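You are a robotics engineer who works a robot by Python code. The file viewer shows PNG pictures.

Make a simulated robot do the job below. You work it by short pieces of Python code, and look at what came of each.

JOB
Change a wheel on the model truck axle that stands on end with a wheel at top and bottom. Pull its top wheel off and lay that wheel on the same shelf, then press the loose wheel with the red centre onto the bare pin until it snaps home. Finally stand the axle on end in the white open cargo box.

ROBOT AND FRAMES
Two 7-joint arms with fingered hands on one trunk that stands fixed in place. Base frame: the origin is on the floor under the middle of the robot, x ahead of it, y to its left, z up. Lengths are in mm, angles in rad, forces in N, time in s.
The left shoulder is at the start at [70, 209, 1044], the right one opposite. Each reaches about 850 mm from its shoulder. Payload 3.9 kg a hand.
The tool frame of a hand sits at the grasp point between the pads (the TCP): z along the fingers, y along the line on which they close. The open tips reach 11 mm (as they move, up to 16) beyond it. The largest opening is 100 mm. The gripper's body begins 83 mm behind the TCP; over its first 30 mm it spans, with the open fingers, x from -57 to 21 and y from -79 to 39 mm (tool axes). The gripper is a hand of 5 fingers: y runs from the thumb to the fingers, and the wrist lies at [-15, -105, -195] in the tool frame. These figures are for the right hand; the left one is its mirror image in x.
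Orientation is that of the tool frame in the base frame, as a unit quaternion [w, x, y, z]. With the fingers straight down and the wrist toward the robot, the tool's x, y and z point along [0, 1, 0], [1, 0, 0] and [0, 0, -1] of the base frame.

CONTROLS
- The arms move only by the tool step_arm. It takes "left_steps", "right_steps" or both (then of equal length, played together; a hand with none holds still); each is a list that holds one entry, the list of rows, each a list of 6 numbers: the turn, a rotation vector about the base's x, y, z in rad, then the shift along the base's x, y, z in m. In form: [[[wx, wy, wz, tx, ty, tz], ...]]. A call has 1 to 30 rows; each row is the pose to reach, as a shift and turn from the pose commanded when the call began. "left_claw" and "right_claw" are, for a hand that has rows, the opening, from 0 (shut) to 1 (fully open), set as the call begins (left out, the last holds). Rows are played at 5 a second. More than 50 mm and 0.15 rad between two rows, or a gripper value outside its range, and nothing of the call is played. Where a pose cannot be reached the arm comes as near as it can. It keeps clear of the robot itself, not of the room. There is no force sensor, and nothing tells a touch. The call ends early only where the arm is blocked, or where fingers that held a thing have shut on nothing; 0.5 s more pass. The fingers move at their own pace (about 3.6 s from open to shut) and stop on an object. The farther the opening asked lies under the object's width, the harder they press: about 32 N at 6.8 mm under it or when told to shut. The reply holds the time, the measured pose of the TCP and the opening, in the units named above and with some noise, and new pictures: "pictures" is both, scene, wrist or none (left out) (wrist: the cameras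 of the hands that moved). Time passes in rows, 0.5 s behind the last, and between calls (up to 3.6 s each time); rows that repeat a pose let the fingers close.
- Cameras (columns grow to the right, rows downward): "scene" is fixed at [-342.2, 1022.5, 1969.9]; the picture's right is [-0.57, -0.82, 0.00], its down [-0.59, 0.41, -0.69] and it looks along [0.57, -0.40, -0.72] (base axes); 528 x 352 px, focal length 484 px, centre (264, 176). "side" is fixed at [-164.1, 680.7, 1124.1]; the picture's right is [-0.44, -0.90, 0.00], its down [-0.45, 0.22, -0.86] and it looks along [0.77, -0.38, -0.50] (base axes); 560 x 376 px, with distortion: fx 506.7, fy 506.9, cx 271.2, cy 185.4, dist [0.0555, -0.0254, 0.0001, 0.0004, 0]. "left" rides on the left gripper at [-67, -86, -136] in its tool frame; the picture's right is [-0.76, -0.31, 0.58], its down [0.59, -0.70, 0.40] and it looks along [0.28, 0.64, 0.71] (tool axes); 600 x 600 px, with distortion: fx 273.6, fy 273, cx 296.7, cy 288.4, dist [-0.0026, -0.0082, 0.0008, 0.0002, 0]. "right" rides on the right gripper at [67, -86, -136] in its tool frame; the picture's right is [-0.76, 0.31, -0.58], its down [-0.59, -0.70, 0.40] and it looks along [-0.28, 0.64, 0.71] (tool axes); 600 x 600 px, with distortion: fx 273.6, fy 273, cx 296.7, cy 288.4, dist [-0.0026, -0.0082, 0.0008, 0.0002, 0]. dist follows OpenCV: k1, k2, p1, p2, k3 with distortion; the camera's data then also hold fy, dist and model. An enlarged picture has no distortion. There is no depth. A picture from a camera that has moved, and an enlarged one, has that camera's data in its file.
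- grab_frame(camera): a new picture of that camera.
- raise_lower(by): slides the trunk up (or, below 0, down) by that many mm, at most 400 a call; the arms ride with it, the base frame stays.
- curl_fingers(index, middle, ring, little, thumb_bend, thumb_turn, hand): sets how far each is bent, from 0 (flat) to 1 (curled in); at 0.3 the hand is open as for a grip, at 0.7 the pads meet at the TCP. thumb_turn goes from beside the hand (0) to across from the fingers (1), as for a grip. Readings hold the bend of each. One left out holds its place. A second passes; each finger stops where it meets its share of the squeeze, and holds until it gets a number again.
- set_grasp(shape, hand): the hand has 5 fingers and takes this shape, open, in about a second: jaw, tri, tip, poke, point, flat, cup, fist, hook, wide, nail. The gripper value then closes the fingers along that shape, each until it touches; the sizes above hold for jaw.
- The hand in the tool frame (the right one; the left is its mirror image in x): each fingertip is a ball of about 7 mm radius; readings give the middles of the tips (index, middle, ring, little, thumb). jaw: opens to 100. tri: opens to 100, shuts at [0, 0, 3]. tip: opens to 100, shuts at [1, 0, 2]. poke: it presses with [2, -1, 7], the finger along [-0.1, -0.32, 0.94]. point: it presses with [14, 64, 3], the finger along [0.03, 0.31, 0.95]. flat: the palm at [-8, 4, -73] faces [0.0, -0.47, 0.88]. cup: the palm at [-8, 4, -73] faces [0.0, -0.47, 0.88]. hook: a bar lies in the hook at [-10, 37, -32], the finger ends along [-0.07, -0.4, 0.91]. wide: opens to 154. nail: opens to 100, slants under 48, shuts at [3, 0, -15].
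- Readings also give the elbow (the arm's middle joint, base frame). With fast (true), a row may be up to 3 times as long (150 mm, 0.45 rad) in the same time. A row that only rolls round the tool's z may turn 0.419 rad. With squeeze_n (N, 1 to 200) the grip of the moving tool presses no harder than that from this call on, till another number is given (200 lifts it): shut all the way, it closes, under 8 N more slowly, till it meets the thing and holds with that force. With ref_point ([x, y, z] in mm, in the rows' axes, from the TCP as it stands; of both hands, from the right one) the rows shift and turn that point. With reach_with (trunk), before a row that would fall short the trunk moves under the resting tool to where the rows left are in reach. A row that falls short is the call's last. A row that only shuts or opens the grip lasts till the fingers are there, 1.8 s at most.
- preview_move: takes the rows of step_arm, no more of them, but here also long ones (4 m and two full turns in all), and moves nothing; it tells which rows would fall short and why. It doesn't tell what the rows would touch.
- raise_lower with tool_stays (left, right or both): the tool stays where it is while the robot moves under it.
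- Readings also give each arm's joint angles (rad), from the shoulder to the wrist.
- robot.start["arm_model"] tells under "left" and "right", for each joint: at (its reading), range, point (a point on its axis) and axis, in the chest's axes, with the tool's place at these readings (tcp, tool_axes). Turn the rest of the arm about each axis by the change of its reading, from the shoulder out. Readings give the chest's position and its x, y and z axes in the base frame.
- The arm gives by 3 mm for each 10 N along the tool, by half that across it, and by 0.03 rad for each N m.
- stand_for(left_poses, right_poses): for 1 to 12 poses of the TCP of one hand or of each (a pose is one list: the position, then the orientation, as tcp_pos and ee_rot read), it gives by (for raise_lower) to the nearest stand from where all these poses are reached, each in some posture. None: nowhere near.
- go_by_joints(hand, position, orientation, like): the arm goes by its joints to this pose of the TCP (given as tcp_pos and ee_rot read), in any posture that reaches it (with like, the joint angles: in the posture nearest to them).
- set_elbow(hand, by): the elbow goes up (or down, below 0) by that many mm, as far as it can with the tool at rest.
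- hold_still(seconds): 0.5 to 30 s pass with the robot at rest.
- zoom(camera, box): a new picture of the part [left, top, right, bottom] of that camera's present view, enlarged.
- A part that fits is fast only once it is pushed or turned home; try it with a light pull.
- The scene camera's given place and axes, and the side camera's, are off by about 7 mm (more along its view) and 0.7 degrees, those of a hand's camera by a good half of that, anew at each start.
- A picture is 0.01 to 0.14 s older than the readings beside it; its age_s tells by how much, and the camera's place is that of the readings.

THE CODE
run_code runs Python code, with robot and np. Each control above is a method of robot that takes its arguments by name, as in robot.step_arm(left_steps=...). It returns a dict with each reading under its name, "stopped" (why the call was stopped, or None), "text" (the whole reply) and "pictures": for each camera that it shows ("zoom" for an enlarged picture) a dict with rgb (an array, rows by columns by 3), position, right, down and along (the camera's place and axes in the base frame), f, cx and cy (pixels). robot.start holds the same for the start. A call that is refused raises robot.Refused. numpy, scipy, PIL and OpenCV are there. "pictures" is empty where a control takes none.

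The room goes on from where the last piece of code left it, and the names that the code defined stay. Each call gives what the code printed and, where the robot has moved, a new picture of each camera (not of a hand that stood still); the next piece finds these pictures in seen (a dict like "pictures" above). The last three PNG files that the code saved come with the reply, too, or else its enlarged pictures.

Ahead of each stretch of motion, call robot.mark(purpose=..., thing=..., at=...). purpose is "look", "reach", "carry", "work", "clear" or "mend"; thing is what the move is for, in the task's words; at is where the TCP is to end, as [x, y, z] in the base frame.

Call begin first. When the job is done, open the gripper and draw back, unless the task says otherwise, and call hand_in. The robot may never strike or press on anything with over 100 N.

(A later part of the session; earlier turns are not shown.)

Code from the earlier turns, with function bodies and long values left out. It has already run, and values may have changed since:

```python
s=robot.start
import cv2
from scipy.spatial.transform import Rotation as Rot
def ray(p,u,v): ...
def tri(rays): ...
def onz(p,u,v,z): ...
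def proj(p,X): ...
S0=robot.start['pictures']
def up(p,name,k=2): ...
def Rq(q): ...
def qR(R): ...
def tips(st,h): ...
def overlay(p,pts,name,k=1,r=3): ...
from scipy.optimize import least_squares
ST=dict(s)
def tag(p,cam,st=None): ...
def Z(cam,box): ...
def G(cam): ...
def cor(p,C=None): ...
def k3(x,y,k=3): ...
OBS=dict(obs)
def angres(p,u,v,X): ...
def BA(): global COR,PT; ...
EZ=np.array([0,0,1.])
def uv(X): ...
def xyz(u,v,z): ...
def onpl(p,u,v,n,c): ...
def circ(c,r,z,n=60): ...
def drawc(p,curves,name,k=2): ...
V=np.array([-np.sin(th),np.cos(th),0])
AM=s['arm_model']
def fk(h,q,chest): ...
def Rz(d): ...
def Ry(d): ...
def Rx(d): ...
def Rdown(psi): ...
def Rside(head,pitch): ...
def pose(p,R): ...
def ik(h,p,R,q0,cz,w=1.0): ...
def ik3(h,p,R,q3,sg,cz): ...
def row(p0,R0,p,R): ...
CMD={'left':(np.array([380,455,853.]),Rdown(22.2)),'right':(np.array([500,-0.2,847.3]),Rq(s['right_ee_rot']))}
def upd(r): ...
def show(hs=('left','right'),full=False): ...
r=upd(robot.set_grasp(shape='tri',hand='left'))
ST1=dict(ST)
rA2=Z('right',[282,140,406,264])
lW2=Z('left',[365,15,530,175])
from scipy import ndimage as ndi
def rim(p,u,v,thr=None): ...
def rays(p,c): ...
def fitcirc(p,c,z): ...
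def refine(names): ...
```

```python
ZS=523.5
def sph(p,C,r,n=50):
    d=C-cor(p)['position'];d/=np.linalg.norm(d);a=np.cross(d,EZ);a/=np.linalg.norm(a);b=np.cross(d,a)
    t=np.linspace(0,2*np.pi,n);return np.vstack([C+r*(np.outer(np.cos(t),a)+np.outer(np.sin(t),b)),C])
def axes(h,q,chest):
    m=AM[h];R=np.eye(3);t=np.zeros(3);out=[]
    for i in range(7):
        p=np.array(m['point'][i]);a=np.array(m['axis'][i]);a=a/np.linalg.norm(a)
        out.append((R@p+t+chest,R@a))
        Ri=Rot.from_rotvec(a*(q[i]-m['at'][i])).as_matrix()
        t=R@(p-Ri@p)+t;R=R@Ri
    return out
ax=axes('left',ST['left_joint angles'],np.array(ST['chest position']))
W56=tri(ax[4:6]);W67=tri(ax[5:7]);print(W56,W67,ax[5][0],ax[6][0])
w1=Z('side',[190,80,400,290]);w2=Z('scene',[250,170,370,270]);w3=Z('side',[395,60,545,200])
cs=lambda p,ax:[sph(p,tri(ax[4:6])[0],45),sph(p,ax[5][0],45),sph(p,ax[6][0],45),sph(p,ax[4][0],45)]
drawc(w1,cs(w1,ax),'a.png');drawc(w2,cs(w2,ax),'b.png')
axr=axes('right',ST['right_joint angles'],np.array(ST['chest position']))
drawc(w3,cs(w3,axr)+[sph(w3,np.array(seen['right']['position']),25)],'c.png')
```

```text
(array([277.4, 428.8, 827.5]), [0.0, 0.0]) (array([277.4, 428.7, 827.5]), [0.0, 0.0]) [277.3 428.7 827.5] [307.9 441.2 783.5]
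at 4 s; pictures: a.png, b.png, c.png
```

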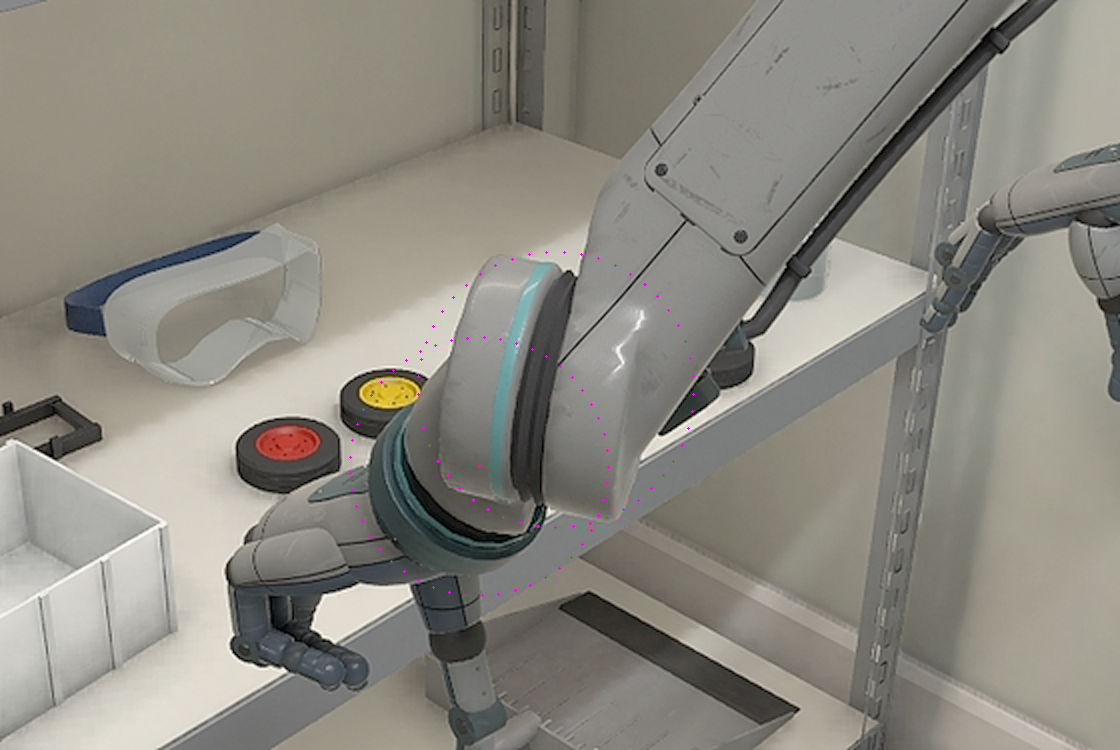

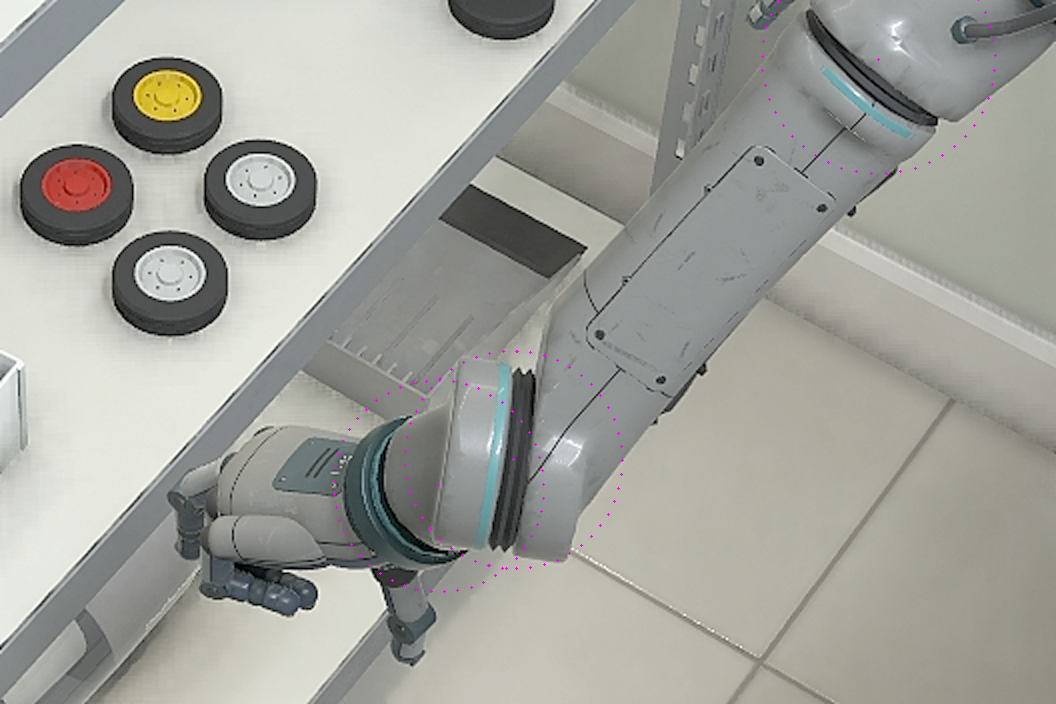

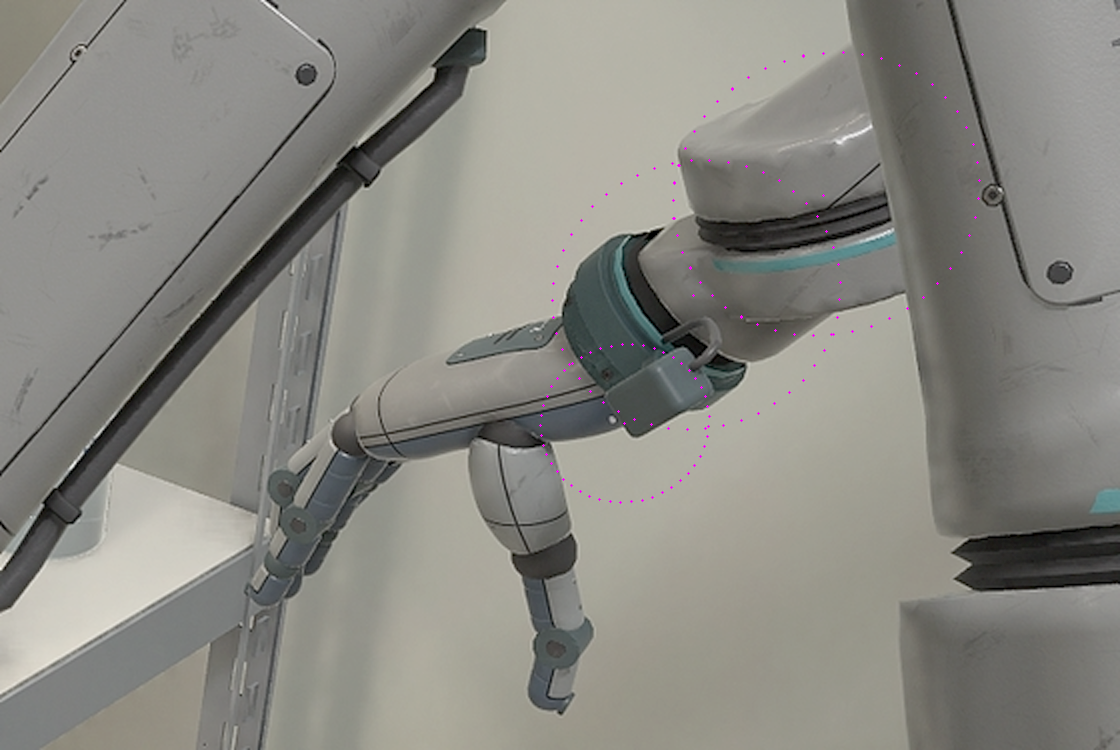

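```python
def Rl(psi,roll=20,tilt=0): return Rot.from_rotvec(-V*np.radians(tilt)).as_matrix()@Rdown(psi)@Ry(roll)
WL=np.array([15,-105,-195.])
def beam(p,R):
    w=uv(np.array(p)+R@WL);return round(float(np.hypot(max(0,648-w[0]),max(0,905-w[2]))-50),1),w
cz=824
for nm,h,p,R in [('ax-22','left',[711,70,680],Rl(-22)),('ax-10','left',[711,70,680],Rl(-10)),('ax-35','left',[711,70,680],Rl(-35)),('red-30','left',[718,366,541],Rl(-30)),('lay','left',[740,190,541],Rl(-25)),('box','left',xyz(772,320,652),Rl(10)),('boxT','left',xyz(735,320,735),Rl(10,20,17))]:
    print(nm,beam(p,R))
    for q3 in (-.3,0,.3,.6,1):
        a=ik3(h,np.array(p),R,q3*(-1 if h=='left' else 1),1,cz)
        print('  ',None if a is None else (np.round(a,2).tolist(),fk(h,a,np.array([0,0,cz]))[2][3]))
```

```text
ax-22 (27.6, array([ 579.6, -143. ,  868.4]))
   ([2.31, -0.11, 0.3, 1.23, 2.25, 0.57, -2.99], array([299.3, 167. , 996.1]))
   ([2.35, -0.35, 0.0, 1.23, 3.01, 0.47, 2.87], array([283.2, 109.5, 993.1]))
   ([2.31, -0.57, -0.3, 1.23, -2.61, 0.55, 2.43], array([271.4,  60.7, 970.5]))
   ([2.21, -0.74, -0.6, 1.23, -2.22, 0.69, 2.19], array([264.7,  27.5, 938.9]))
   ([2.01, -0.87, -1.0, 1.23, -1.94, 0.88, 2.06], array([261.6,   3.7, 896. ]))
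ax-10 (31.0, array([ 575.8, -167.2,  868.4]))
   ([2.28, -0.17, 0.3, 1.15, 2.1, 0.74, -2.76], array([302.7, 150.7, 986.5]))
   ([2.31, -0.39, 0.0, 1.15, 2.71, 0.62, -3.02], array([286.2,  99.1, 982.6]))
   ([2.28, -0.59, -0.3, 1.15, -2.98, 0.63, 2.92], array([273.8,  55.6, 961.7]))
   ([2.19, -0.75, -0.6, 1.15, -2.55, 0.72, 2.66], array([266.4,  25.6, 932.7]))
   ([1.99, -0.88, -1.0, 1.15, -2.21, 0.87, 2.47], array([262.6,   3.5, 892.8]))
ax-35 (19.1, array([ 589.4, -118.3,  868.4]))
   ([2.32, -0.05, 0.3, 1.26, 2.54, 0.44, 2.86], array([299.1, 185.8, 999.8]))
   ([2.36, -0.29, 0.0, 1.26, -2.86, 0.43, 2.28], array([285.1, 125.1, 999.1]))
   ([2.32, -0.52, -0.3, 1.26, -2.27, 0.58, 1.88], array([274.8,  72.5, 977.1]))
   ([2.22, -0.7, -0.6, 1.26, -1.96, 0.77, 1.72], array([269.1,  36.2, 944.5]))
   ([2.01, -0.84, -1.0, 1.26, -1.74, 0.98, 1.65], array([266.9,  10.1, 899.6]))
red-30 (125.6, array([691.3, 148.8, 729.4]))
   ([1.99, 0.55, 0.3, 1.11, 2.74, 0.3, 2.16], array([309.6, 352.5, 900.4]))
   ([2.02, 0.36, 0.0, 1.11, -2.64, 0.33, 1.53], array([325.3, 310.5, 915.6]))
   ([1.99, 0.15, -0.3, 1.11, -2.05, 0.49, 1.16], array([340.1, 261.7, 914.2]))
   ([1.9, -0.03, -0.6, 1.11, -1.73, 0.7, 1.04], array([350.8, 216.2, 894.8]))
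   ([1.72, -0.21, -1.0, 1.11, -1.45, 0.95, 1.03], array([356.3, 173. , 850.4]))
lay (125.6, array([649.1, -33.9, 729.4]))
   ([1.98, 0.16, 0.3, 1.13, 1.99, 0.31, -2.96], array([343.7, 245. , 911.8]))
   ([2.01, -0.05, 0.0, 1.13, 3.05, 0.19, 2.63], array([343.1, 195. , 919.8]))
   ([1.98, -0.25, -0.3, 1.13, -2.19, 0.29, 1.83], array([339.4, 145.9, 910. ]))
   ([1.89, -0.42, -0.6, 1.13, -1.8, 0.47, 1.63], array([333.8, 106.6, 886.4]))
   ([1.72, -0.57, -1.0, 1.13, -1.54, 0.69, 1.59], array([325.5,  73.7, 845.1]))
box (14.6, array([659.7, 285.8, 840.4]))
   ([2.42, 0.98, 0.3, 1.29, 1.39, 0.79, -3.02], array([202.6, 442.8, 931.3]))
   ([2.47, 0.76, 0.0, 1.29, 1.79, 0.57, -3.03], array([223.1, 407.6, 968.6]))
   ([2.42, 0.49, -0.3, 1.29, 2.59, 0.36, 2.9], array([256.8, 351.9, 992.8]))
   ([2.28, 0.23, -0.6, 1.29, -2.57, 0.39, 2.09], array([295.4, 290.2, 986.7]))
   ([2.03, -0.02, -1.0, 1.29, -1.89, 0.71, 1.67], array([335.9, 228. , 937.5]))
boxT (28.9, array([572.5, 285.8, 882.3]))
   ([2.92, 1.46, 0.3, 1.72, 0.62, 1.08, -2.91], array([106.8, 493.9, 858.6]))
   None
   ([2.92, 0.68, -0.3, 1.72, 1.03, 0.39, -2.13], array([ 145.4,  397.7, 1030.2]))
   ([2.66, 0.19, -0.6, 1.72, -0.96, 0.19, 0.48], array([ 221.6,  278.4, 1060.8]))
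   ([2.28, -0.19, -1.0, 1.72, -1.27, 0.67, 1.05], array([298.8, 179. , 999.2]))
at 4 s; pictures: none, as the robot has not moved
```

```python
from scipy.interpolate import PchipInterpolator,CubicSpline
ROLL=24
def Rl(psi,tilt=0): return Rot.from_rotvec(-V*np.radians(tilt)).as_matrix()@Rdown(psi)@Ry(ROLL)
for nm,p,R in [('ax',[711,70,680],Rl(-45)),('ax',[711,70,650],Rl(-45)),('red',[718,366,541],Rl(-34)),('lay',[740,190,541],Rl(-45)),('box',xyz(772,320,652),Rl(-14)),('boxT',xyz(735,320,735),Rl(-14,17))]:
    print(nm,beam(p,R))
    for q3 in (0,.2,.6):
        a=ik3('left',np.array(p),R,-q3,1,cz)
        print('  ',None if a is None else (np.round(a,2).tolist(),fk('left',a,np.array([0,0,cz]))[2][3]))
def curve(h,wps):
    p0,R0=CMD[h]
    K=np.array([np.zeros(6)]+[np.concatenate([Rot.from_matrix(R@R0.T).as_rotvec()*300,np.array(p,float)-p0]) for p,R in wps])
    d=np.concatenate([[0],np.cumsum(np.maximum(np.linalg.norm(np.diff(K,axis=0),axis=1),1e-3))])
    D=PchipInterpolator(d,K)(np.linspace(0,d[-1],400))
    dd=np.diff(D,axis=0);L=np.concatenate([[0],np.cumsum(np.maximum(np.linalg.norm(dd[:,:3],axis=1),np.linalg.norm(dd[:,3:],axis=1))+1e-9)])
    return D,L
def prof(n):
    v=np.minimum(1,np.minimum((np.arange(n)+.7)/2.5,(n-np.arange(n)-.5)/3.5));return np.cumsum(v)/v.sum()
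def plan(step=38,n=None,**wp):
    C={h:curve(h,w) for h,w in wp.items()};Lm=max(c[1][-1] for c in C.values())
    if n is None:
        n=1
        while np.diff(np.concatenate([[0],prof(n)])).max()*Lm>step: n+=1
    out={}
    for h,(D,L) in C.items():
        X=np.stack([np.interp(prof(n)*L[-1],L,D[:,i]) for i in range(6)],1)
        out[h]=np.hstack([X[:,:3]/300,X[:,3:]/1000]).tolist()
    return out
def poses(h,rows): return [(CMD[h][0]+np.array(r[3:])*1000,Rot.from_rotvec(r[:3]).as_matrix()@CMD[h][1]) for r in rows]
def prev(pl):
    t=robot.preview_move(**{h+'_steps':[r] for h,r in pl.items()})['text'];return t
def run(pl,check=True,**kw):
    if check:
        t=prev(pl)
        assert 'every row is in reach' in t,t
    r=upd(robot.step_arm(**{h+'_steps':[x] for h,x in pl.items()},**kw))
    for h,x in pl.items(): CMD[h]=poses(h,x)[-1]
    extra=[l for l in r['text'].split('\n') if not l.startswith(('left_','right_','clock','trunk tr','chest'))]
    if extra: print(extra)
    if r['stopped']: print(r['text']);raise RuntimeError(r['stopped'])
    return r
AX=PT['top'][:2].copy();RR=Rside(66,9)
pl=plan(right=[([590,-8,603],Rot.from_rotvec(Rot.from_matrix(RR@CMD['right'][1].T).as_rotvec()*.8).as_matrix()@CMD['right'][1]),([678,22,592],RR)],
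        left=[([500,250,672],Rot.from_rotvec(Rot.from_matrix(Rl(-45)@CMD['left'][1].T).as_rotvec()*.75).as_matrix()@CMD['left'][1]),([660,110,682],Rl(-45))])
print(prev(pl))
for (p,R),(p2,R2) in zip(poses('left',pl['left']),poses('right',pl['right'])):
    c=uv(p2+np.array([[x,y,z] for x in(-58,24) for y in(-68,60) for z in(-100,11)])@R2.T)
    print(p,beam(p,R)[0],'|',p2,'maxu',c[:,0].max().round(),'minv',c[:,1].min().round(),'minz',c[:,2].min().round())
print('post',onpl(S0['side'],*k3(1126,936),EZ,0),onpl(S0['right'],*k3(446,806,2),EZ,0),onpl(S0['right'],*k3(433,796,2),EZ,0))
```

```text
ax (21.8, array([ 588.8, -106.7,  864.2]))
   ([2.38, -0.28, 0.0, 1.31, -2.59, 0.4, 1.85], array([ 283.6,  130. , 1003.2]))
   ([2.36, -0.44, -0.2, 1.31, -2.19, 0.53, 1.58], array([276.3,  91. , 989.9]))
   ([2.23, -0.7, -0.6, 1.31, -1.81, 0.8, 1.39], array([268. ,  36.1, 946.2]))
ax (42.2, array([ 588.8, -106.7,  834.2]))
   ([2.32, -0.28, 0.0, 1.31, -2.49, 0.34, 1.78], array([292.5, 129.5, 991.7]))
   ([2.31, -0.44, -0.2, 1.31, -2.09, 0.48, 1.5], array([284.4,  90.1, 978.5]))
   ([2.18, -0.7, -0.6, 1.31, -1.73, 0.76, 1.34], array([273.6,  34.9, 934.9]))
red (129.8, array([684.3, 148.6, 725.2]))
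   ([2.04, 0.37, 0.0, 1.15, -2.47, 0.28, 1.28], array([323.4, 311.7, 919.3]))
   ([2.03, 0.22, -0.2, 1.15, -2.05, 0.4, 1.0], array([334.3, 277.3, 920.7]))
   ([1.91, -0.05, -0.6, 1.15, -1.63, 0.69, 0.86], array([350.2, 211.7, 897.5]))
lay (129.8, array([656.5,  -3.5, 725.2]))
   ([2.01, 0.02, 0.0, 1.15, -2.24, 0.28, 1.24], array([343.1, 214.7, 920.5]))
   ([2.0, -0.12, -0.2, 1.15, -1.9, 0.41, 1.04], array([343. , 179.9, 916.6]))
   ([1.89, -0.36, -0.6, 1.15, -1.56, 0.68, 0.96], array([338.8, 121.7, 888. ]))
box (18.8, array([648.2, 323.6, 836.2]))
   ([2.53, 0.89, 0.0, 1.3, 2.21, 0.45, 2.45], array([198.5, 432. , 956.5]))
   ([2.51, 0.7, -0.2, 1.3, 2.86, 0.36, 2.06], array([221.8, 399.1, 980.9]))
   ([2.32, 0.32, -0.6, 1.3, -2.16, 0.56, 1.17], array([282.1, 316. , 989.6]))
boxT (40.3, array([562.8, 323.6, 875. ]))
   None
   None
   ([2.74, 0.34, -0.6, 1.72, -1.41, 0.4, 0.28], array([ 196.1,  321.3, 1059.3]))
every row is in reach
left fingertips at the last pose, as now bent (base frame): [[694.0, 66.0, 679.0], [707.0, 77.0, 682.0], [655.0, 126.0, 724.0], [661.0, 131.0, 734.0], [620.0, 152.0, 679.0]]
right fingertips at the last pose, as now bent (base frame): [[728.0, 0.0, 598.0], [731.0, 1.0, 581.0], [728.0, -5.0, 565.0], [715.0, -25.0, 553.0], [626.0, 48.0, 592.0]]
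[381.2 449.6 634.5] 205.7 | [500.1  -0.7 626.9] maxu 533.0 minv -232.0 minz 613.0
[384.8 436.  638.1] 208.0 | [500.6  -1.8 625.9] maxu 531.0 minv -238.0 minz 607.0
[392.2 415.1 643.3] 209.2 | [502.7  -3.2 624.4] maxu 534.0 minv -251.0 minz 598.0
[402.4 392.8 648.5] 207.9 | [506.2  -4.5 622.7] maxu 538.0 minv -264.0 minz 589.0
[415.4 368.9 653.6] 203.9 | [511.2  -5.5 620.8] maxu 543.0 minv -277.0 minz 580.0
[431.5 342.9 658.7] 197.0 | [517.7  -6.3 618.9] maxu 549.0 minv -288.0 minz 572.0
[451.  314.6 663.5] 187.3 | [525.6  -6.9 616.7] maxu 556.0 minv -299.0 minz 565.0
[472.  286.2 667.7] 175.7 | [535.   -7.4 614.4] maxu 565.0 minv -308.0 minz 559.0
[493.7 258.1 671.1] 163.4 | [545.9  -7.7 612. ] maxu 574.0 minv -316.0 minz 553.0
[516.4 230.8 673.9] 149.7 | [558.2  -7.9 609.4] maxu 585.0 minv -324.0 minz 548.0
[541.5 205.7 676.2] 133.2 | [571.9  -8.  606.6] maxu 597.0 minv -330.0 minz 544.0
[568.  182.1 678.1] 115.1 | [586.8  -8.  603.6] maxu 609.0 minv -334.0 minz 540.0
[595.5 159.5 679.7] 96.0 | [606.8  -4.9 600.3] maxu 627.0 minv -336.0 minz 537.0
[623.5 137.6 680.9] 76.4 | [637.3   6.1 596.6] maxu 658.0 minv -333.0 minz 535.0
[643.7 122.2 681.6] 62.5 | [659.9  15.  594. ] maxu 681.0 minv -330.0 minz 534.0
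[655.9 113.  681.9] 54.2 | [673.5  20.3 592.5] maxu 695.0 minv -328.0 minz 533.0
[660. 110. 682.] 51.4 | [678.  22. 592.] maxu 699.0 minv -327.0 minz 533.0
post [ 741.  -133.6    0. ] [ 746.3 -159.8    0. ] [ 738.9 -131.6    0. ]
at 4 s; pictures: scene, side
```

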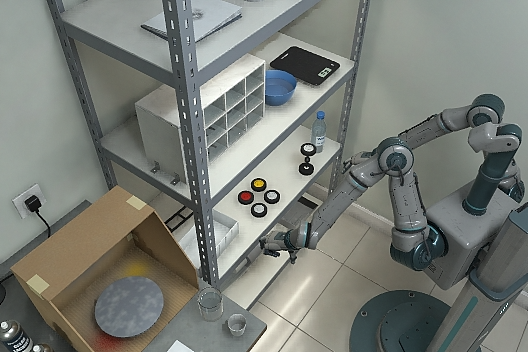

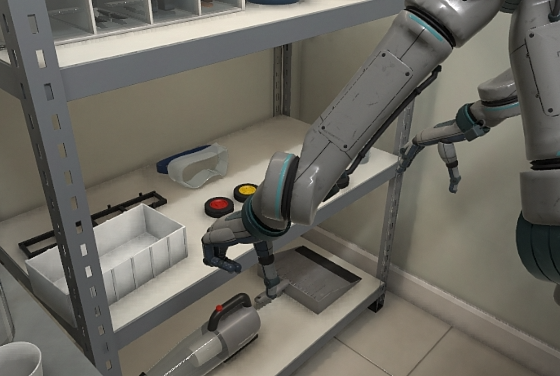

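```python
robot.mark(purpose='reach',thing='model truck axle',at=[678,22,592])
upd(robot.set_grasp(shape='tri',hand='right'))
r=run(pl,left_claw=0.76,right_claw=0.52);show(full=True)
```

```text
["left joints allow a turn about the tool's z of: [1.92, 0.0]", "right joints allow a turn about the tool's z of: [5.934, -4.887]", 'stopped in row 8 (right hand): the arm was blocked; the commanded pose is now the measured one']
clock: 7.0
left_tcp_pos: [431.0, 350.0, 658.1]
left_ee_rot: [-0.038, 0.754, 0.649, 0.096]
left_gripper_width: 76.0
left_shape: tri
left_bend: [0.4, 0.4, 0.94, 0.96, 0.39, 0.99]
left_fingertips: [[-7.3, 44.0, 3.2], [8.7, 44.7, 3.6], [23.3, -16.8, -40.8], [33.2, -16.3, -47.5], [-0.2, -45.8, 2.8]]
left_joint angles: [2.829, -0.29, -0.609, 2.435, -1.461, 0.744, 0.668]
left_elbow: [178.6, 141.3, 1084.2]
right_tcp_pos: [516.8, -5.0, 619.6]
right_ee_rot: [-0.132, 0.63, 0.738, 0.203]
right_gripper_width: 52.5
right_shape: tri
right_bend: [0.49, 0.49, 0.93, 0.96, 0.49, 1.0]
right_fingertips: [[8.3, 32.9, 4.2], [-9.2, 32.4, 4.6], [-23.7, -18.1, -40.5], [-32.8, -16.3, -49.4], [0.9, -33.4, 3.2]]
right_joint angles: [2.269, 0.648, 0.668, 2.161, 0.428, 0.515, -1.021]
right_elbow: [271.8, -370.6, 958.0]
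left joints allow a turn about the tool's z of: [1.92, 0.0]
right joints allow a turn about the tool's z of: [5.934, -4.887]
trunk travel left (down, up): [-466.0, 374.0]
chest position: [-0.8, 1.0, 824.5]
chest axes: [[1.0, 0.0, 0.0008], [0.0, 1.0, -0.0021], [-0.0008, 0.0021, 1.0]]
stopped in row 8 (right hand): the arm was blocked; the commanded pose is now the measured one
Traceback (most recent call last):
  File "code18", line 4, in <module>
    r=run(pl,left_claw=0.76,right_claw=0.52);show(full=True)
  File "code17", line 40, in run
    if r['stopped']: print(r['text']);raise RuntimeError(r['stopped'])
                                      ^^^^^^^^^^^^^^^^^^^^^^^^^^^^^^^^
RuntimeError: stopped in row 8 (right hand): the arm was blocked; the commanded pose is now the measured one
at 7 s; pictures: scene, right, left, side
```

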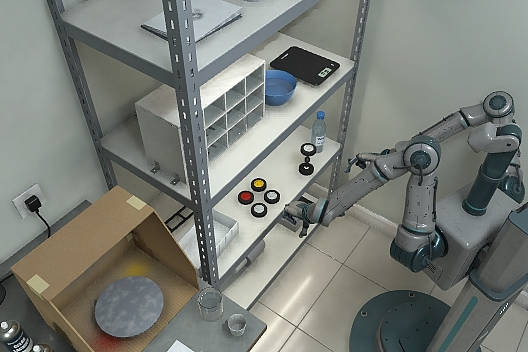

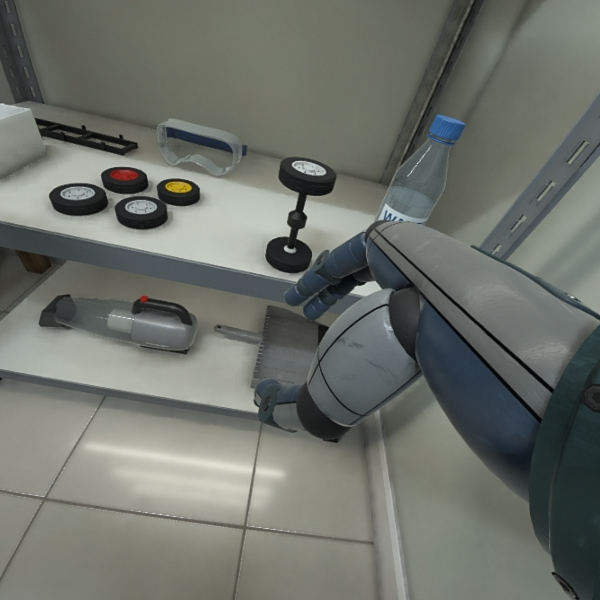

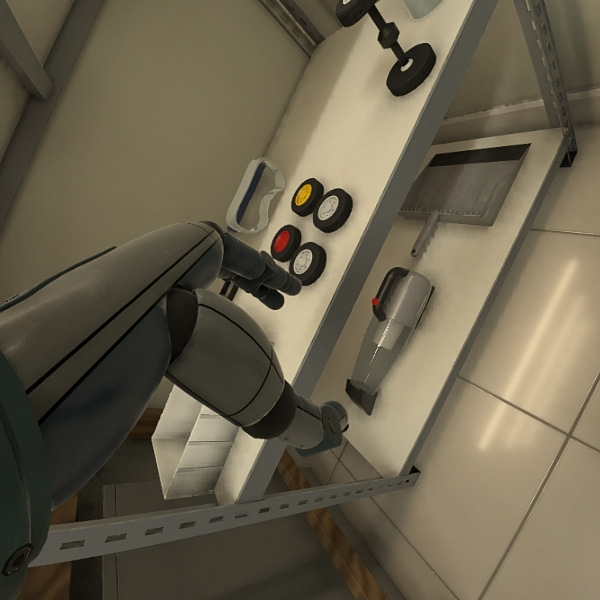

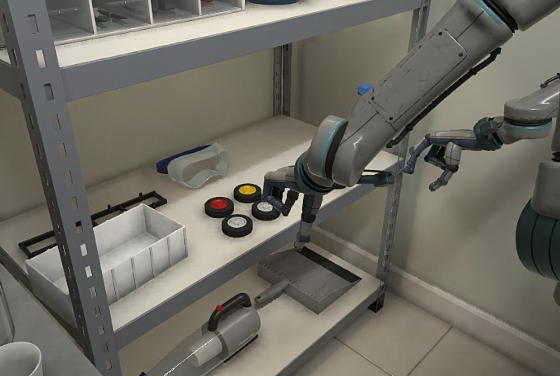

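```python
for h in CMD: CMD[h]=(np.array(ST[h+'_tcp_pos']),Rq(ST[h+'_ee_rot']))
print('skirting foot',[uv(onpl(S0['side'],*k3(*px),EZ,0)) for px in((1170,872),(1355,978),(1600,1122))],[uv(onpl(S0['scene'],*k3(*px),EZ,0)) for px in((1112,680),(1336,800))])
print('elbow',uv(np.array(ST['right_elbow'])))
axr=axes('right',ST['right_joint angles'],np.array(ST['chest position']))
print([uv(a[0]) for a in axr])
w2=Z('scene',[400,50,528,160]);drawc(w2,[sph(w2,np.array(ST['right_elbow']),50),sph(w2,np.array(ST['left_elbow']),50)],'a.png')
w3=Z('side',[380,60,560,220]);up(w3,'b.png')
```

```text
skirting foot [array([ 674.1, -491.4,    0. ]), array([ 458.1, -487.7,    0. ]), array([ 221.8, -479.7,    0. ])] [array([ 456., -487.,    0.]), array([  54.3, -484.9,    0. ])]
elbow [ 131.1 -440.5  958. ]
[array([  18.5, -153.7,  824.5]), array([  -4.8, -218.9,  824.5]), array([  27.3, -285.8,  868.8]), array([ 129.3, -436. ,  961.5]), array([ 212.8, -387.6,  905. ]), array([ 338.9, -251. ,  771. ]), array([ 380.3, -239.7,  736.7])]
at 7 s; pictures: a.png, b.png
```

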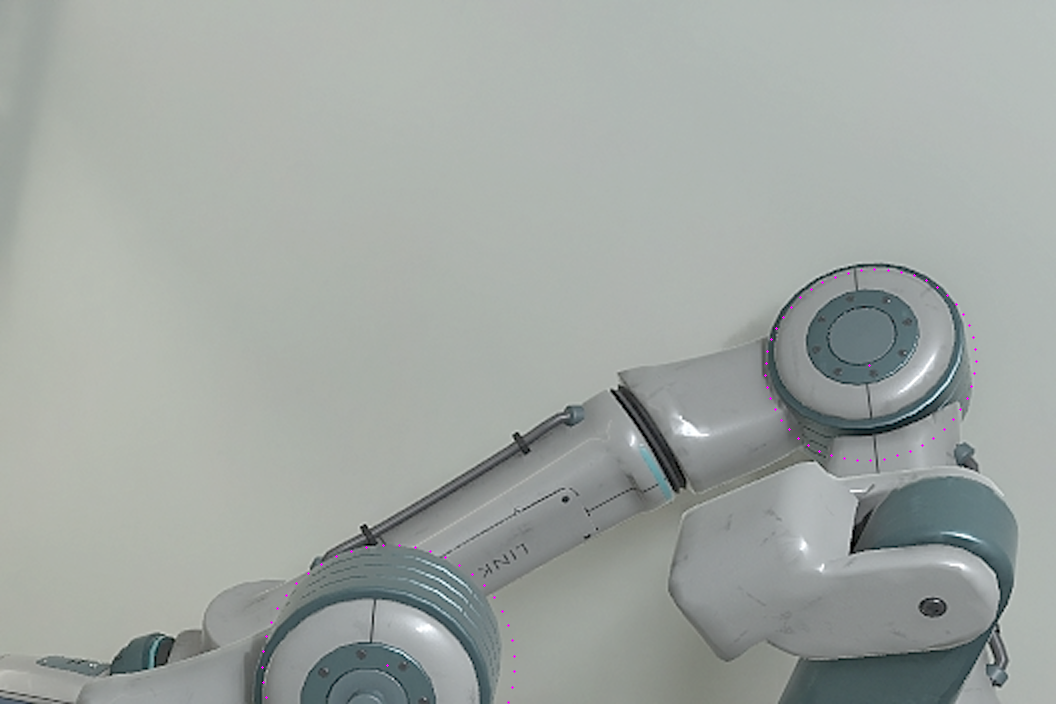

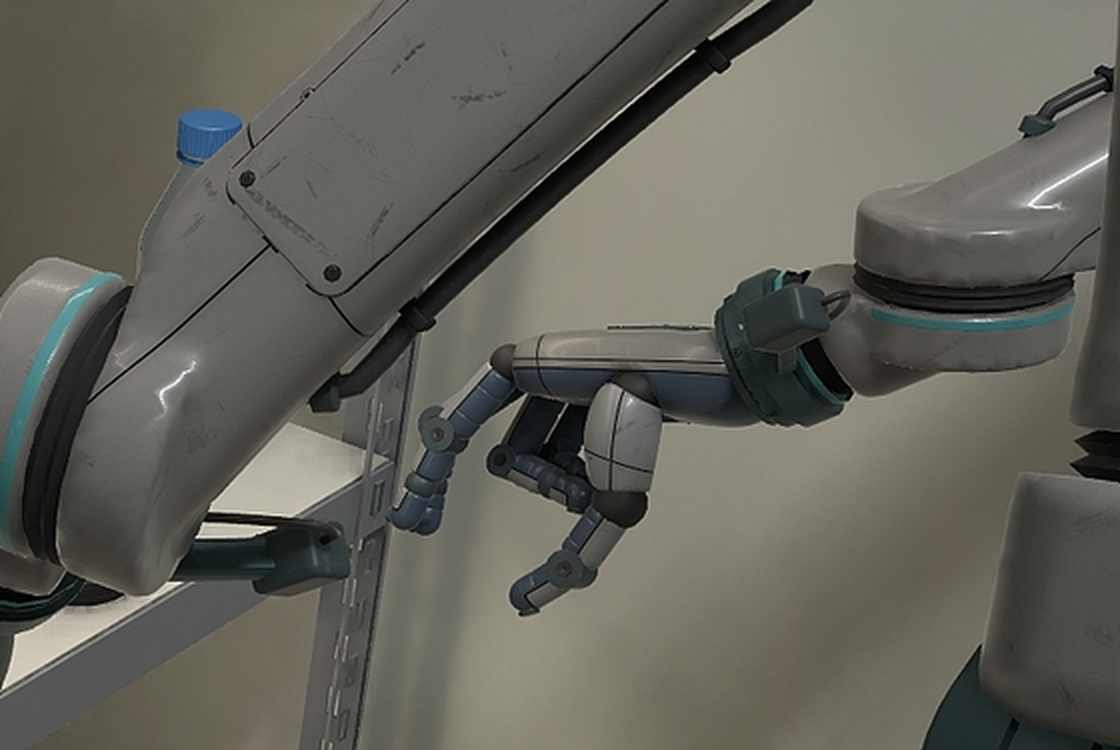

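```python
def jac(h,q,ch):
    p,R,_=fk(h,q,ch);ax=axes(h,q,ch)
    return p,R,np.array([np.concatenate([np.cross(a,p-o)/1000,a]) for o,a in ax]).T
def sim(h,q,ps,gain=0,qref=None,sub=4,W=None):
    q=np.array(q,float);ch=np.array([0,0,ST['chest position'][2]]);rg=np.array(AM[h]['range']);out=[]
    qref=rg.mean(1) if qref is None else qref
    W=np.eye(7) if W is None else np.diag(W)
    for P,Rr in ps:
        for k in range(sub+2):
            p,R,J=jac(h,q,ch);e=np.concatenate([(P-p)/1000,Rot.from_matrix(Rr@R.T).as_rotvec()])/max(1,sub-k)
            Ji=W@J.T@np.linalg.inv(J@W@J.T+1e-5*np.eye(6))
            q=q+Ji@e+(np.eye(7)-Ji@J)@(qref-q)*gain/(sub+2)
            q=np.clip(q,rg[:,0],rg[:,1])
        out.append(q.copy())
    return out
def elb(h,q): return fk(h,q,np.array([0,0,ST['chest position'][2]]))[2][3]
old={'left':(np.array([380,455,633.]),Rdown(22.2)),'right':(np.array([500,-0.2,627.3]),Rq(s['right_ee_rot']))}
for h in('right','left'):
    ps=[(old[h][0]+np.array(r[3:])*1000,Rot.from_rotvec(r[:3]).as_matrix()@old[h][1]) for r in pl[h]]
    print(h,'dist to rows',[round(float(np.degrees(np.linalg.norm(Rot.from_matrix(R@CMD[h][1].T).as_rotvec()))),1) for p,R in ps[:9]])
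    print('actual',ST[h+'_joint angles'],ST[h+'_elbow'])
    for g in(0,.05,.15,.5):
        q=sim(h,ST1[h+'_joint angles'],ps[:5]+[CMD[h]],g)[-1];print(g,np.round(q,2).tolist(),elb(h,q))
for q3 in(.8,.67,.5,.3,.1,-.1):
    q=ik3('right',*CMD['right'],q3,1,824);print(q3,None if q is None else (np.round(q,2).tolist(),elb('right',q),uv(elb('right',q))[1]))
```

```text
right dist to rows [29.0, 24.5, 18.0, 11.5, 4.9, 1.6, 8.1, 14.6, 21.2]
actual [2.269, 0.648, 0.668, 2.161, 0.428, 0.515, -1.021] [271.8, -370.6, 958.0]
0 [2.26, 0.65, 0.67, 2.16, 0.43, 0.52, -1.03] [ 270.1 -367.9  960.7]
0.05 [2.3, 0.6, 0.63, 2.16, 0.39, 0.49, -0.93] [ 269.4 -358.3  972.1]
0.15 [2.37, 0.53, 0.56, 2.16, 0.28, 0.45, -0.72] [ 267.6 -339.7  990.9]
0.5 [2.45, 0.39, 0.46, 2.16, 0.05, 0.41, -0.35] [ 263.1 -306.2 1017.1]
left dist to rows [31.0, 26.4, 19.6, 12.8, 6.0, 0.9, 7.5, 13.6, 18.9]
actual [2.829, -0.29, -0.609, 2.435, -1.461, 0.744, 0.668] [178.6, 141.3, 1084.2]
0 [2.77, -0.35, -0.65, 2.43, -1.47, 0.83, 0.68] [ 192.4  126.7 1073.9]
0.05 [2.84, -0.26, -0.61, 2.43, -1.46, 0.72, 0.66] [ 177.2  151.4 1087.5]
0.15 [2.95, -0.09, -0.55, 2.43, -1.43, 0.52, 0.62] [ 149.6  197.7 1102.8]
0.5 [2.97, 0.25, -0.5, 2.45, -1.12, 0.13, 0.28] [ 143.5  293.5 1091.6]
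0.8 ([2.15, 0.75, 0.8, 2.16, 0.51, 0.6, -1.25], array([ 270.5, -388.8,  930.7]), np.float64(-457.1733774101906))
0.67 ([2.27, 0.64, 0.67, 2.16, 0.43, 0.52, -1.02], array([ 269.8, -367.1,  962. ]), np.float64(-436.523428172837))
0.5 ([2.42, 0.45, 0.5, 2.16, 0.16, 0.42, -0.51], array([ 264.9, -320.7, 1007.1]), np.float64(-391.2367887454569))
0.3 ([2.58, 0.08, 0.3, 2.16, -0.53, 0.45, 0.47], array([ 246.7, -221.7, 1053.7]), np.float64(-291.8077494781325))
0.1 ([2.7, -0.48, 0.1, 2.16, -0.98, 0.8, 1.18], array([ 206.1,  -73. , 1041.2]), np.float64(-138.2011262970388))
-0.1 ([2.7, -0.99, -0.1, 2.16, -1.06, 1.17, 1.5], array([165.9,  30.4, 957. ]), np.float64(-27.27535035506278))
at 7 s; pictures: none, as the robot has not moved
```

```python
def slerp(R0,R1,f): return Rot.from_rotvec(Rot.from_matrix(R1@R0.T).as_rotvec()*f).as_matrix()@R0
RR=Rside(64,4)
ROLL=16
for q3 in(.668,.4,.3):
    q0=ik3('right',*CMD['right'],q3,1,824)
    pl=plan(step=34,right=[([605,15,606],slerp(CMD['right'][1],RR,.65)),([675,24,591],RR)],
        left=[([540,240,672],slerp(CMD['left'][1],Rl(-36),.65)),([660,110,682],Rl(-36))])
    qs=sim('right',q0,poses('right',pl['right'])+[(np.array([711,70,589]),RR)])
    print(q3,elb('right',q0),[int(uv(elb('right',q))[1]) for q in qs],np.round(qs[-1],2).tolist(),elb('right',qs[-1]))
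for ROLL,psi in((0,-20),(12,-25),(16,-30),(16,-36),(24,-45)):
    pl=plan(step=34,left=[([540,240,672],slerp(CMD['left'][1],Rl(psi),.65)),([660,110,682],Rl(psi)),([711,70,680],Rl(psi))])
    qs=sim('left',ST['left_joint angles'],poses('left',pl['left']),0.03)
    print(ROLL,psi,beam([711,70,678],Rl(psi)),np.round(qs[-1],2).tolist(),elb('left',qs[-1]),prev(pl)[:60])
    for q3 in(0,.1,.2): print('   ',np.round(ik3('left',np.array([711,70,665]),Rl(psi),-q3,1,824),2).tolist())
```

```text
0.668 [ 269.8 -366.7  962.5] [-441, -453, -466, -474, -479, -479, -476, -470, -461, -448, -436, -428, -425, -382] [1.04, 0.41, 1.66, 1.27, -0.98, 0.54, 0.29] [ 309.1 -295.5  685.9]
0.4 [ 258.2 -278.7 1033.3] [-357, -374, -397, -417, -431, -441, -446, -446, -442, -434, -426, -420, -418, -374] [1.45, 0.31, 1.02, 1.27, -0.9, 0.83, 0.66] [ 347.9 -273.8  775. ]
0.3 [ 246.7 -221.7 1053.7] [-297, -310, -329, -346, -361, -373, -381, -386, -387, -385, -381, -377, -376, -338] [1.65, 0.14, 0.66, 1.27, -0.79, 0.98, 0.88] [ 358.8 -231.6  822.7]
0 -20 (-8.6, array([621.8, -94.9, 873. ])) [2.25, -0.4, -0.36, 1.16, -2.3, 0.78, 2.18] [296.6 105.7 972.7] every row is in reach
left fingertips at the last pose, as n
    [2.28, -0.2, 0.0, 1.16, -2.82, 0.58, 2.49]
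    [2.27, -0.27, -0.1, 1.16, -2.63, 0.62, 2.37]
    [2.26, -0.34, -0.2, 1.16, -2.47, 0.67, 2.28]
12 -25 (8.2, array([ 600.2, -118.1,  871.9])) [2.31, -0.4, -0.27, 1.21, -2.46, 0.62, 2.21] [288.3 103.5 983.2] left hand would fall short: row 10, 14, 15 (row 10: the arm 
    [2.31, -0.27, 0.0, 1.21, -2.97, 0.48, 2.55]
    [2.31, -0.35, -0.1, 1.21, -2.74, 0.52, 2.4]
    [2.29, -0.42, -0.2, 1.21, -2.55, 0.56, 2.27]
16 -30 (13.7, array([ 595.1, -118.9,  869.6])) [2.32, -0.4, -0.25, 1.23, -2.42, 0.58, 2.09] [285.6 102.9 986.5] left hand would fall short: row 10, 14, 15 (row 10: the arm 
    [2.32, -0.29, 0.0, 1.24, -2.92, 0.44, 2.43]
    [2.32, -0.36, -0.1, 1.24, -2.68, 0.48, 2.26]
    [2.31, -0.44, -0.2, 1.24, -2.48, 0.53, 2.13]
16 -36 (8.6, array([ 601.4, -109. ,  869.6])) [2.31, -0.4, -0.26, 1.23, -2.31, 0.63, 1.87] [286.9 103.2 985. ] left hand would fall short: row 12 (row 12: the arm would me
    [2.32, -0.26, 0.0, 1.23, -2.76, 0.47, 2.16]
    [2.31, -0.34, -0.1, 1.23, -2.54, 0.51, 2.01]
    [2.3, -0.41, -0.2, 1.23, -2.37, 0.57, 1.9]
24 -45 (23.0, array([ 588.8, -106.7,  862.2])) [2.36, -0.4, -0.21, 1.31, -2.18, 0.53, 1.57] [279.7 101.8 993.3] left hand would fall short: row 12 (row 12: the arm would me
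    [2.35, -0.28, 0.0, 1.31, -2.54, 0.37, 1.81]
    [2.35, -0.36, -0.1, 1.31, -2.31, 0.43, 1.65]
    [2.33, -0.44, -0.2, 1.31, -2.14, 0.5, 1.54]
at 7 s; pictures: scene, side
```

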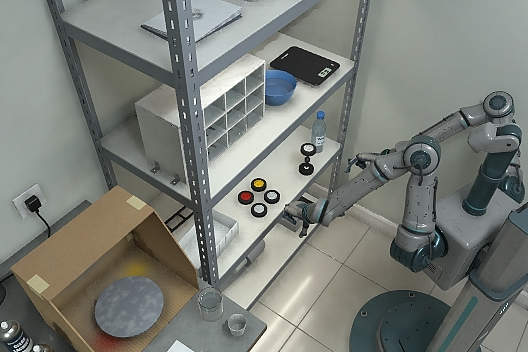

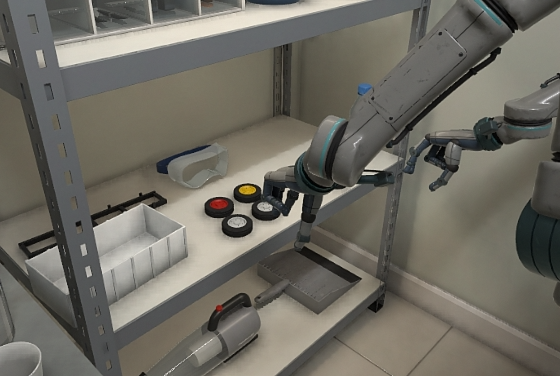

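```python
robot.mark(purpose='mend',thing='right elbow away from the wall',at=CMD['right'][0].tolist())
r=upd(robot.set_elbow(hand='right',by=95));print(r['text']);show(full=True)
```

```text
clock: 8.6
left_tcp_pos: [431.1, 349.6, 657.7]
left_ee_rot: [-0.039, 0.753, 0.65, 0.095]
left_gripper_width: 76.0
left_shape: tri
left_bend: [0.4, 0.4, 0.94, 0.96, 0.39, 0.99]
left_fingertips: [[-7.3, 44.0, 3.2], [8.7, 44.7, 3.6], [23.3, -16.8, -40.8], [33.2, -16.3, -47.5], [-0.2, -45.8, 2.8]]
left_joint angles: [2.827, -0.29, -0.611, 2.435, -1.463, 0.744, 0.67]
left_elbow: [178.6, 141.3, 1084.2]
right_tcp_pos: [517.0, -5.5, 619.2]
right_ee_rot: [-0.132, 0.627, 0.74, 0.203]
right_gripper_width: 52.5
right_shape: tri
right_bend: [0.49, 0.49, 0.93, 0.96, 0.49, 1.0]
right_fingertips: [[8.3, 32.9, 4.2], [-9.2, 32.4, 4.6], [-23.7, -18.1, -40.5], [-32.8, -16.3, -49.4], [0.9, -33.4, 3.2]]
right_joint angles: [2.571, 0.112, 0.312, 2.159, -0.49, 0.44, 0.401]
right_elbow: [246.2, -230.8, 1053.4]
trunk travel left (down, up): [-466.0, 374.0]
chest position: [0.7, 0.2, 822.8]
chest axes: [[1.0, 0.0, 0.0001], [0.0, 1.0, -0.0007], [-0.0001, 0.0007, 1.0]]
t 8.6 stopped None chest [0.7, 0.2, 822.8]
left [431.1 349.6 657.7] err [ 0.1 -0.4 -0.4] rot [0.01, 0.15, 0.18] w 76.0
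  tips [[-7.3, 44.0, 3.2], [8.7, 44.7, 3.6], [23.3, -16.8, -40.8], [33.2, -16.3, -47.5], [-0.2, -45.8, 2.8]] bend [0.4, 0.4, 0.94, 0.96, 0.39, 0.99]
  q [2.827, -0.29, -0.611, 2.435, -1.463, 0.744, 0.67] elbow [178.6, 141.3, 1084.2]
right [517.   -5.5 619.2] err [ 0.2 -0.5 -0.4] rot [-0.0, -0.1, 0.4] w 52.5
  tips [[8.3, 32.9, 4.2], [-9.2, 32.4, 4.6], [-23.7, -18.1, -40.5], [-32.8, -16.3, -49.4], [0.9, -33.4, 3.2]] bend [0.49, 0.49, 0.93, 0.96, 0.49, 1.0]
  q [2.571, 0.112, 0.312, 2.159, -0.49, 0.44, 0.401] elbow [246.2, -230.8, 1053.4]
at 9 s; pictures: scene, side
```

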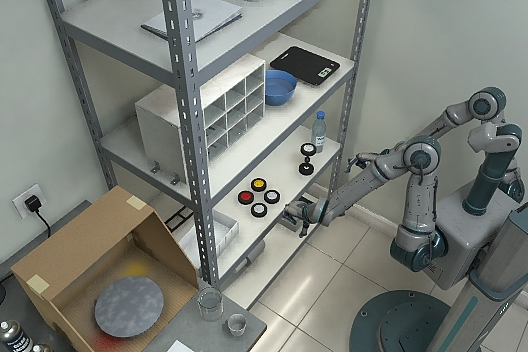

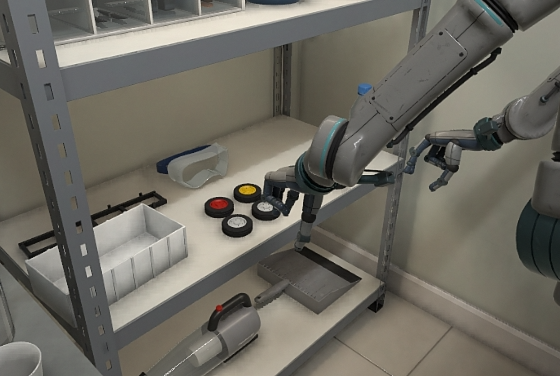

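```python
ROLL=19;PSI=-36;RR=Rside(64,4)
for mid,f in(([605,15,606],.65),([610,50,612],.5),([625,50,612],.5)):
    pl=plan(step=30,right=[(mid,slerp(CMD['right'][1],RR,f)),([672,28,591],RR)],
        left=[([545,255,672],slerp(CMD['left'][1],Rl(PSI),.7)),([655,135,678],Rl(PSI))])
    for g in(0,.05):
        qs=sim('right',ST['right_joint angles'],poses('right',pl['right'])+[(np.array([711,70,589]),RR)],g)
        print([int(uv(elb('right',q))[1]) for q in qs],np.round(qs[-1],2).tolist())
    print(prev(pl)[:200])
for p2,R2 in poses('right',pl['right']):
    c=uv(p2+np.array([[x,y,z] for x in(-58,24) for y in(-45,45) for z in(-100,11)])@R2.T)
    t=p2+np.array(ST['right_fingertips'])@R2.T
    print(p2,'maxu',c[:,0].max().round(),'minv',c[:,1].min().round(),'minz',c[:,2].min().round(),'tip-axle',np.hypot(*(t[:,:2]-AX).T).round(),t[:,2].round())
print([beam(*x)[0] for x in poses('left',pl['left'])])
```

```text
[-305, -317, -334, -350, -364, -375, -385, -392, -396, -397, -396, -391, -387, -383, -382, -345] [1.63, 0.17, 0.71, 1.27, -0.81, 0.96, 0.85]
[-310, -327, -351, -372, -392, -409, -422, -431, -436, -437, -434, -428, -422, -418, -417, -375] [1.46, 0.31, 1.01, 1.27, -0.9, 0.83, 0.66]
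every row is in reach
left fingertips at the last pose, as now bent (base frame): [[686.0, 102.0, 672.0], [696.0, 115.0, 677.0], [645.0, 150.0, 724.0], [650.0, 155.0, 734.0], [617.0, 161.0, 675.0]]
ri
[-302, -308, -316, -325, -335, -344, -353, -362, -368, -373, -376, -378, -379, -379, -379, -342] [1.64, 0.16, 0.69, 1.27, -0.8, 0.97, 0.86]
[-307, -318, -332, -347, -362, -376, -390, -401, -409, -414, -417, -417, -417, -416, -417, -374] [1.46, 0.31, 1.01, 1.27, -0.9, 0.83, 0.66]
every row is in reach
left fingertips at the last pose, as now bent (base frame): [[686.0, 102.0, 672.0], [696.0, 115.0, 677.0], [645.0, 150.0, 724.0], [650.0, 155.0, 734.0], [617.0, 161.0, 675.0]]
ri
[-302, -309, -318, -328, -338, -347, -356, -364, -371, -375, -379, -381, -382, -382, -383, -345] [1.63, 0.17, 0.71, 1.27, -0.81, 0.96, 0.84]
[-307, -318, -333, -348, -363, -377, -390, -401, -408, -414, -416, -417, -417, -417, -418, -375] [1.45, 0.32, 1.03, 1.27, -0.9, 0.83, 0.65]
every row is in reach
left fingertips at the last pose, as now bent (base frame): [[686.0, 102.0, 672.0], [696.0, 115.0, 677.0], [645.0, 150.0, 724.0], [650.0, 155.0, 734.0], [617.0, 161.0, 675.0]]
ri
[523.2  -0.4 619.6] maxu 542.0 minv -281.0 minz 577.0 tip-axle [168. 171. 234. 238. 233.] [624. 616. 641. 645. 613.]
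[538.7  10.3 619.3] maxu 560.0 minv -280.0 minz 573.0 tip-axle [150. 153. 217. 221. 215.] [625. 615. 639. 642. 612.]
[560.1  24.  618.5] maxu 585.0 minv -279.0 minz 569.0 tip-axle [125. 128. 194. 198. 190.] [625. 614. 634. 636. 611.]
[579.1  34.9 617.3] maxu 606.0 minv -278.0 minz 564.0 tip-axle [104. 107. 173. 178. 168.] [625. 613. 629. 630. 610.]
[596.   42.8 615.8] maxu 625.0 minv -279.0 minz 560.0 tip-axle [ 86.  89. 156. 162. 150.] [624. 611. 624. 623. 609.]
[610.6  47.9 614.1] maxu 640.0 minv -281.0 minz 556.0 tip-axle [ 71.  74. 142. 148. 134.] [623. 609. 618. 617. 608.]
[623.   50.  612.3] maxu 652.0 minv -285.0 minz 552.0 tip-axle [ 59.  62. 131. 138. 121.] [622. 607. 612. 610. 606.]
[633.7  49.7 610.2] maxu 661.0 minv -288.0 minz 549.0 tip-axle [ 50.  54. 123. 130. 110.] [620. 604. 607. 603. 605.]
[643.4  48.5 607.5] maxu 668.0 minv -291.0 minz 545.0 tip-axle [ 43.  47. 116. 124. 100.] [617. 601. 600. 596. 603.]
[652.   46.1 604.1] maxu 675.0 minv -295.0 minz 542.0 tip-axle [ 39.  44. 110. 118.  91.] [614. 597. 593. 588. 601.]
[659.5  42.4 600.4] maxu 679.0 minv -297.0 minz 539.0 tip-axle [ 39.  43. 106. 114.  83.] [610. 593. 586. 580. 598.]
[665.8  37.2 596.4] maxu 682.0 minv -300.0 minz 536.0 tip-axle [ 44.  46. 104. 112.  77.] [605. 588. 579. 572. 595.]
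[669.5  32.4 593.4] maxu 683.0 minv -303.0 minz 534.0 tip-axle [ 49.  50. 104. 112.  74.] [602. 584. 574. 566. 593.]
[671.4  29.2 591.6] maxu 683.0 minv -304.0 minz 533.0 tip-axle [ 52.  53. 104. 112.  73.] [600. 582. 571. 563. 592.]
[672.  28. 591.] maxu 683.0 minv -305.0 minz 532.0 tip-axle [ 54.  54. 104. 112.  73.] [599. 582. 570. 562. 592.]
[191.7, 180.7, 165.1, 150.2, 135.9, 122.3, 109.4, 97.2, 85.7, 74.8, 64.6, 55.1, 48.6, 44.9, 43.7]
at 9 s; pictures: scene, side
```

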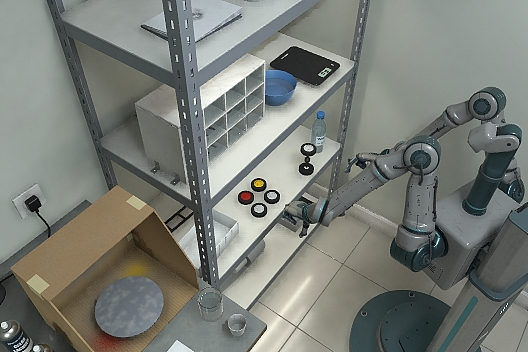

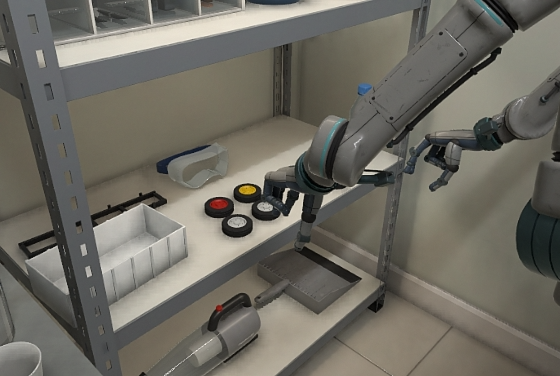

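```python
robot.mark(purpose='reach',thing='model truck axle',at=[668,24,591])
pl=plan(step=30,right=[([596,35,606],slerp(CMD['right'][1],RR,.5))],left=[([530,268,671],slerp(CMD['left'][1],Rl(PSI),.6))])
qs=sim('right',ST['right_joint angles'],poses('right',pl['right']))
run(pl)
ve=uv(np.array(ST['right_elbow']))[1];vp=uv(elb('right',qs[-1]))[1];print(ve,vp)
pl=plan(step=28,right=[([668,24,591],RR)],left=[([655,135,678],Rl(PSI))])
qs=sim('right',ST['right_joint angles'],poses('right',pl['right']));vm=min(uv(elb('right',q))[1] for q in qs);print(vm)
if vm+min(0,ve-vp)*1.5>-415: run(pl)
show(full=True);print(uv(np.array(ST['right_elbow'])))
```

```text
["left joints allow a turn about the tool's z of: [1.571, -0.175]", "right joints allow a turn about the tool's z of: [1.222, -5.934]"]
-365.1906984138596 -367.4001494463965
-386.2440437179325
["left joints allow a turn about the tool's z of: [1.571, 0.0]", "right joints allow a turn about the tool's z of: [2.793, -1.745]"]
t 13.2 stopped None chest [-0.7, 0.2, 823.0]
left [653.1 133.4 678.4] err [-1.9 -1.6  0.4] rot [-0.15, 0.17, 0.38] w 76.0
  tips [[-7.3, 44.0, 3.2], [8.7, 44.7, 3.6], [23.3, -16.8, -40.8], [33.2, -16.3, -47.5], [0.0, -45.3, 2.9]] bend [0.4, 0.4, 0.94, 0.96, 0.39, 0.99]
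  q [2.552, -0.272, -0.075, 1.62, -2.244, 0.391, 1.642] elbow [248.5, 137.3, 1036.3]
right [668.6  22.3 591.3] err [ 0.6 -1.7  0.3] rot [-0.12, -0.25, 0.04] w 52.5
  tips [[8.3, 32.9, 4.2], [-9.2, 32.4, 4.6], [-23.7, -18.1, -40.5], [-32.8, -16.3, -49.4], [0.9, -33.4, 3.2]] bend [0.49, 0.49, 0.93, 0.96, 0.49, 1.0]
  q [1.726, 0.318, 0.627, 1.546, -0.897, 1.112, 0.792] elbow [347.4, -279.9, 844.0]
[ 232.8 -380.5  844. ]
at 13 s; pictures: scene, right, left, side
```

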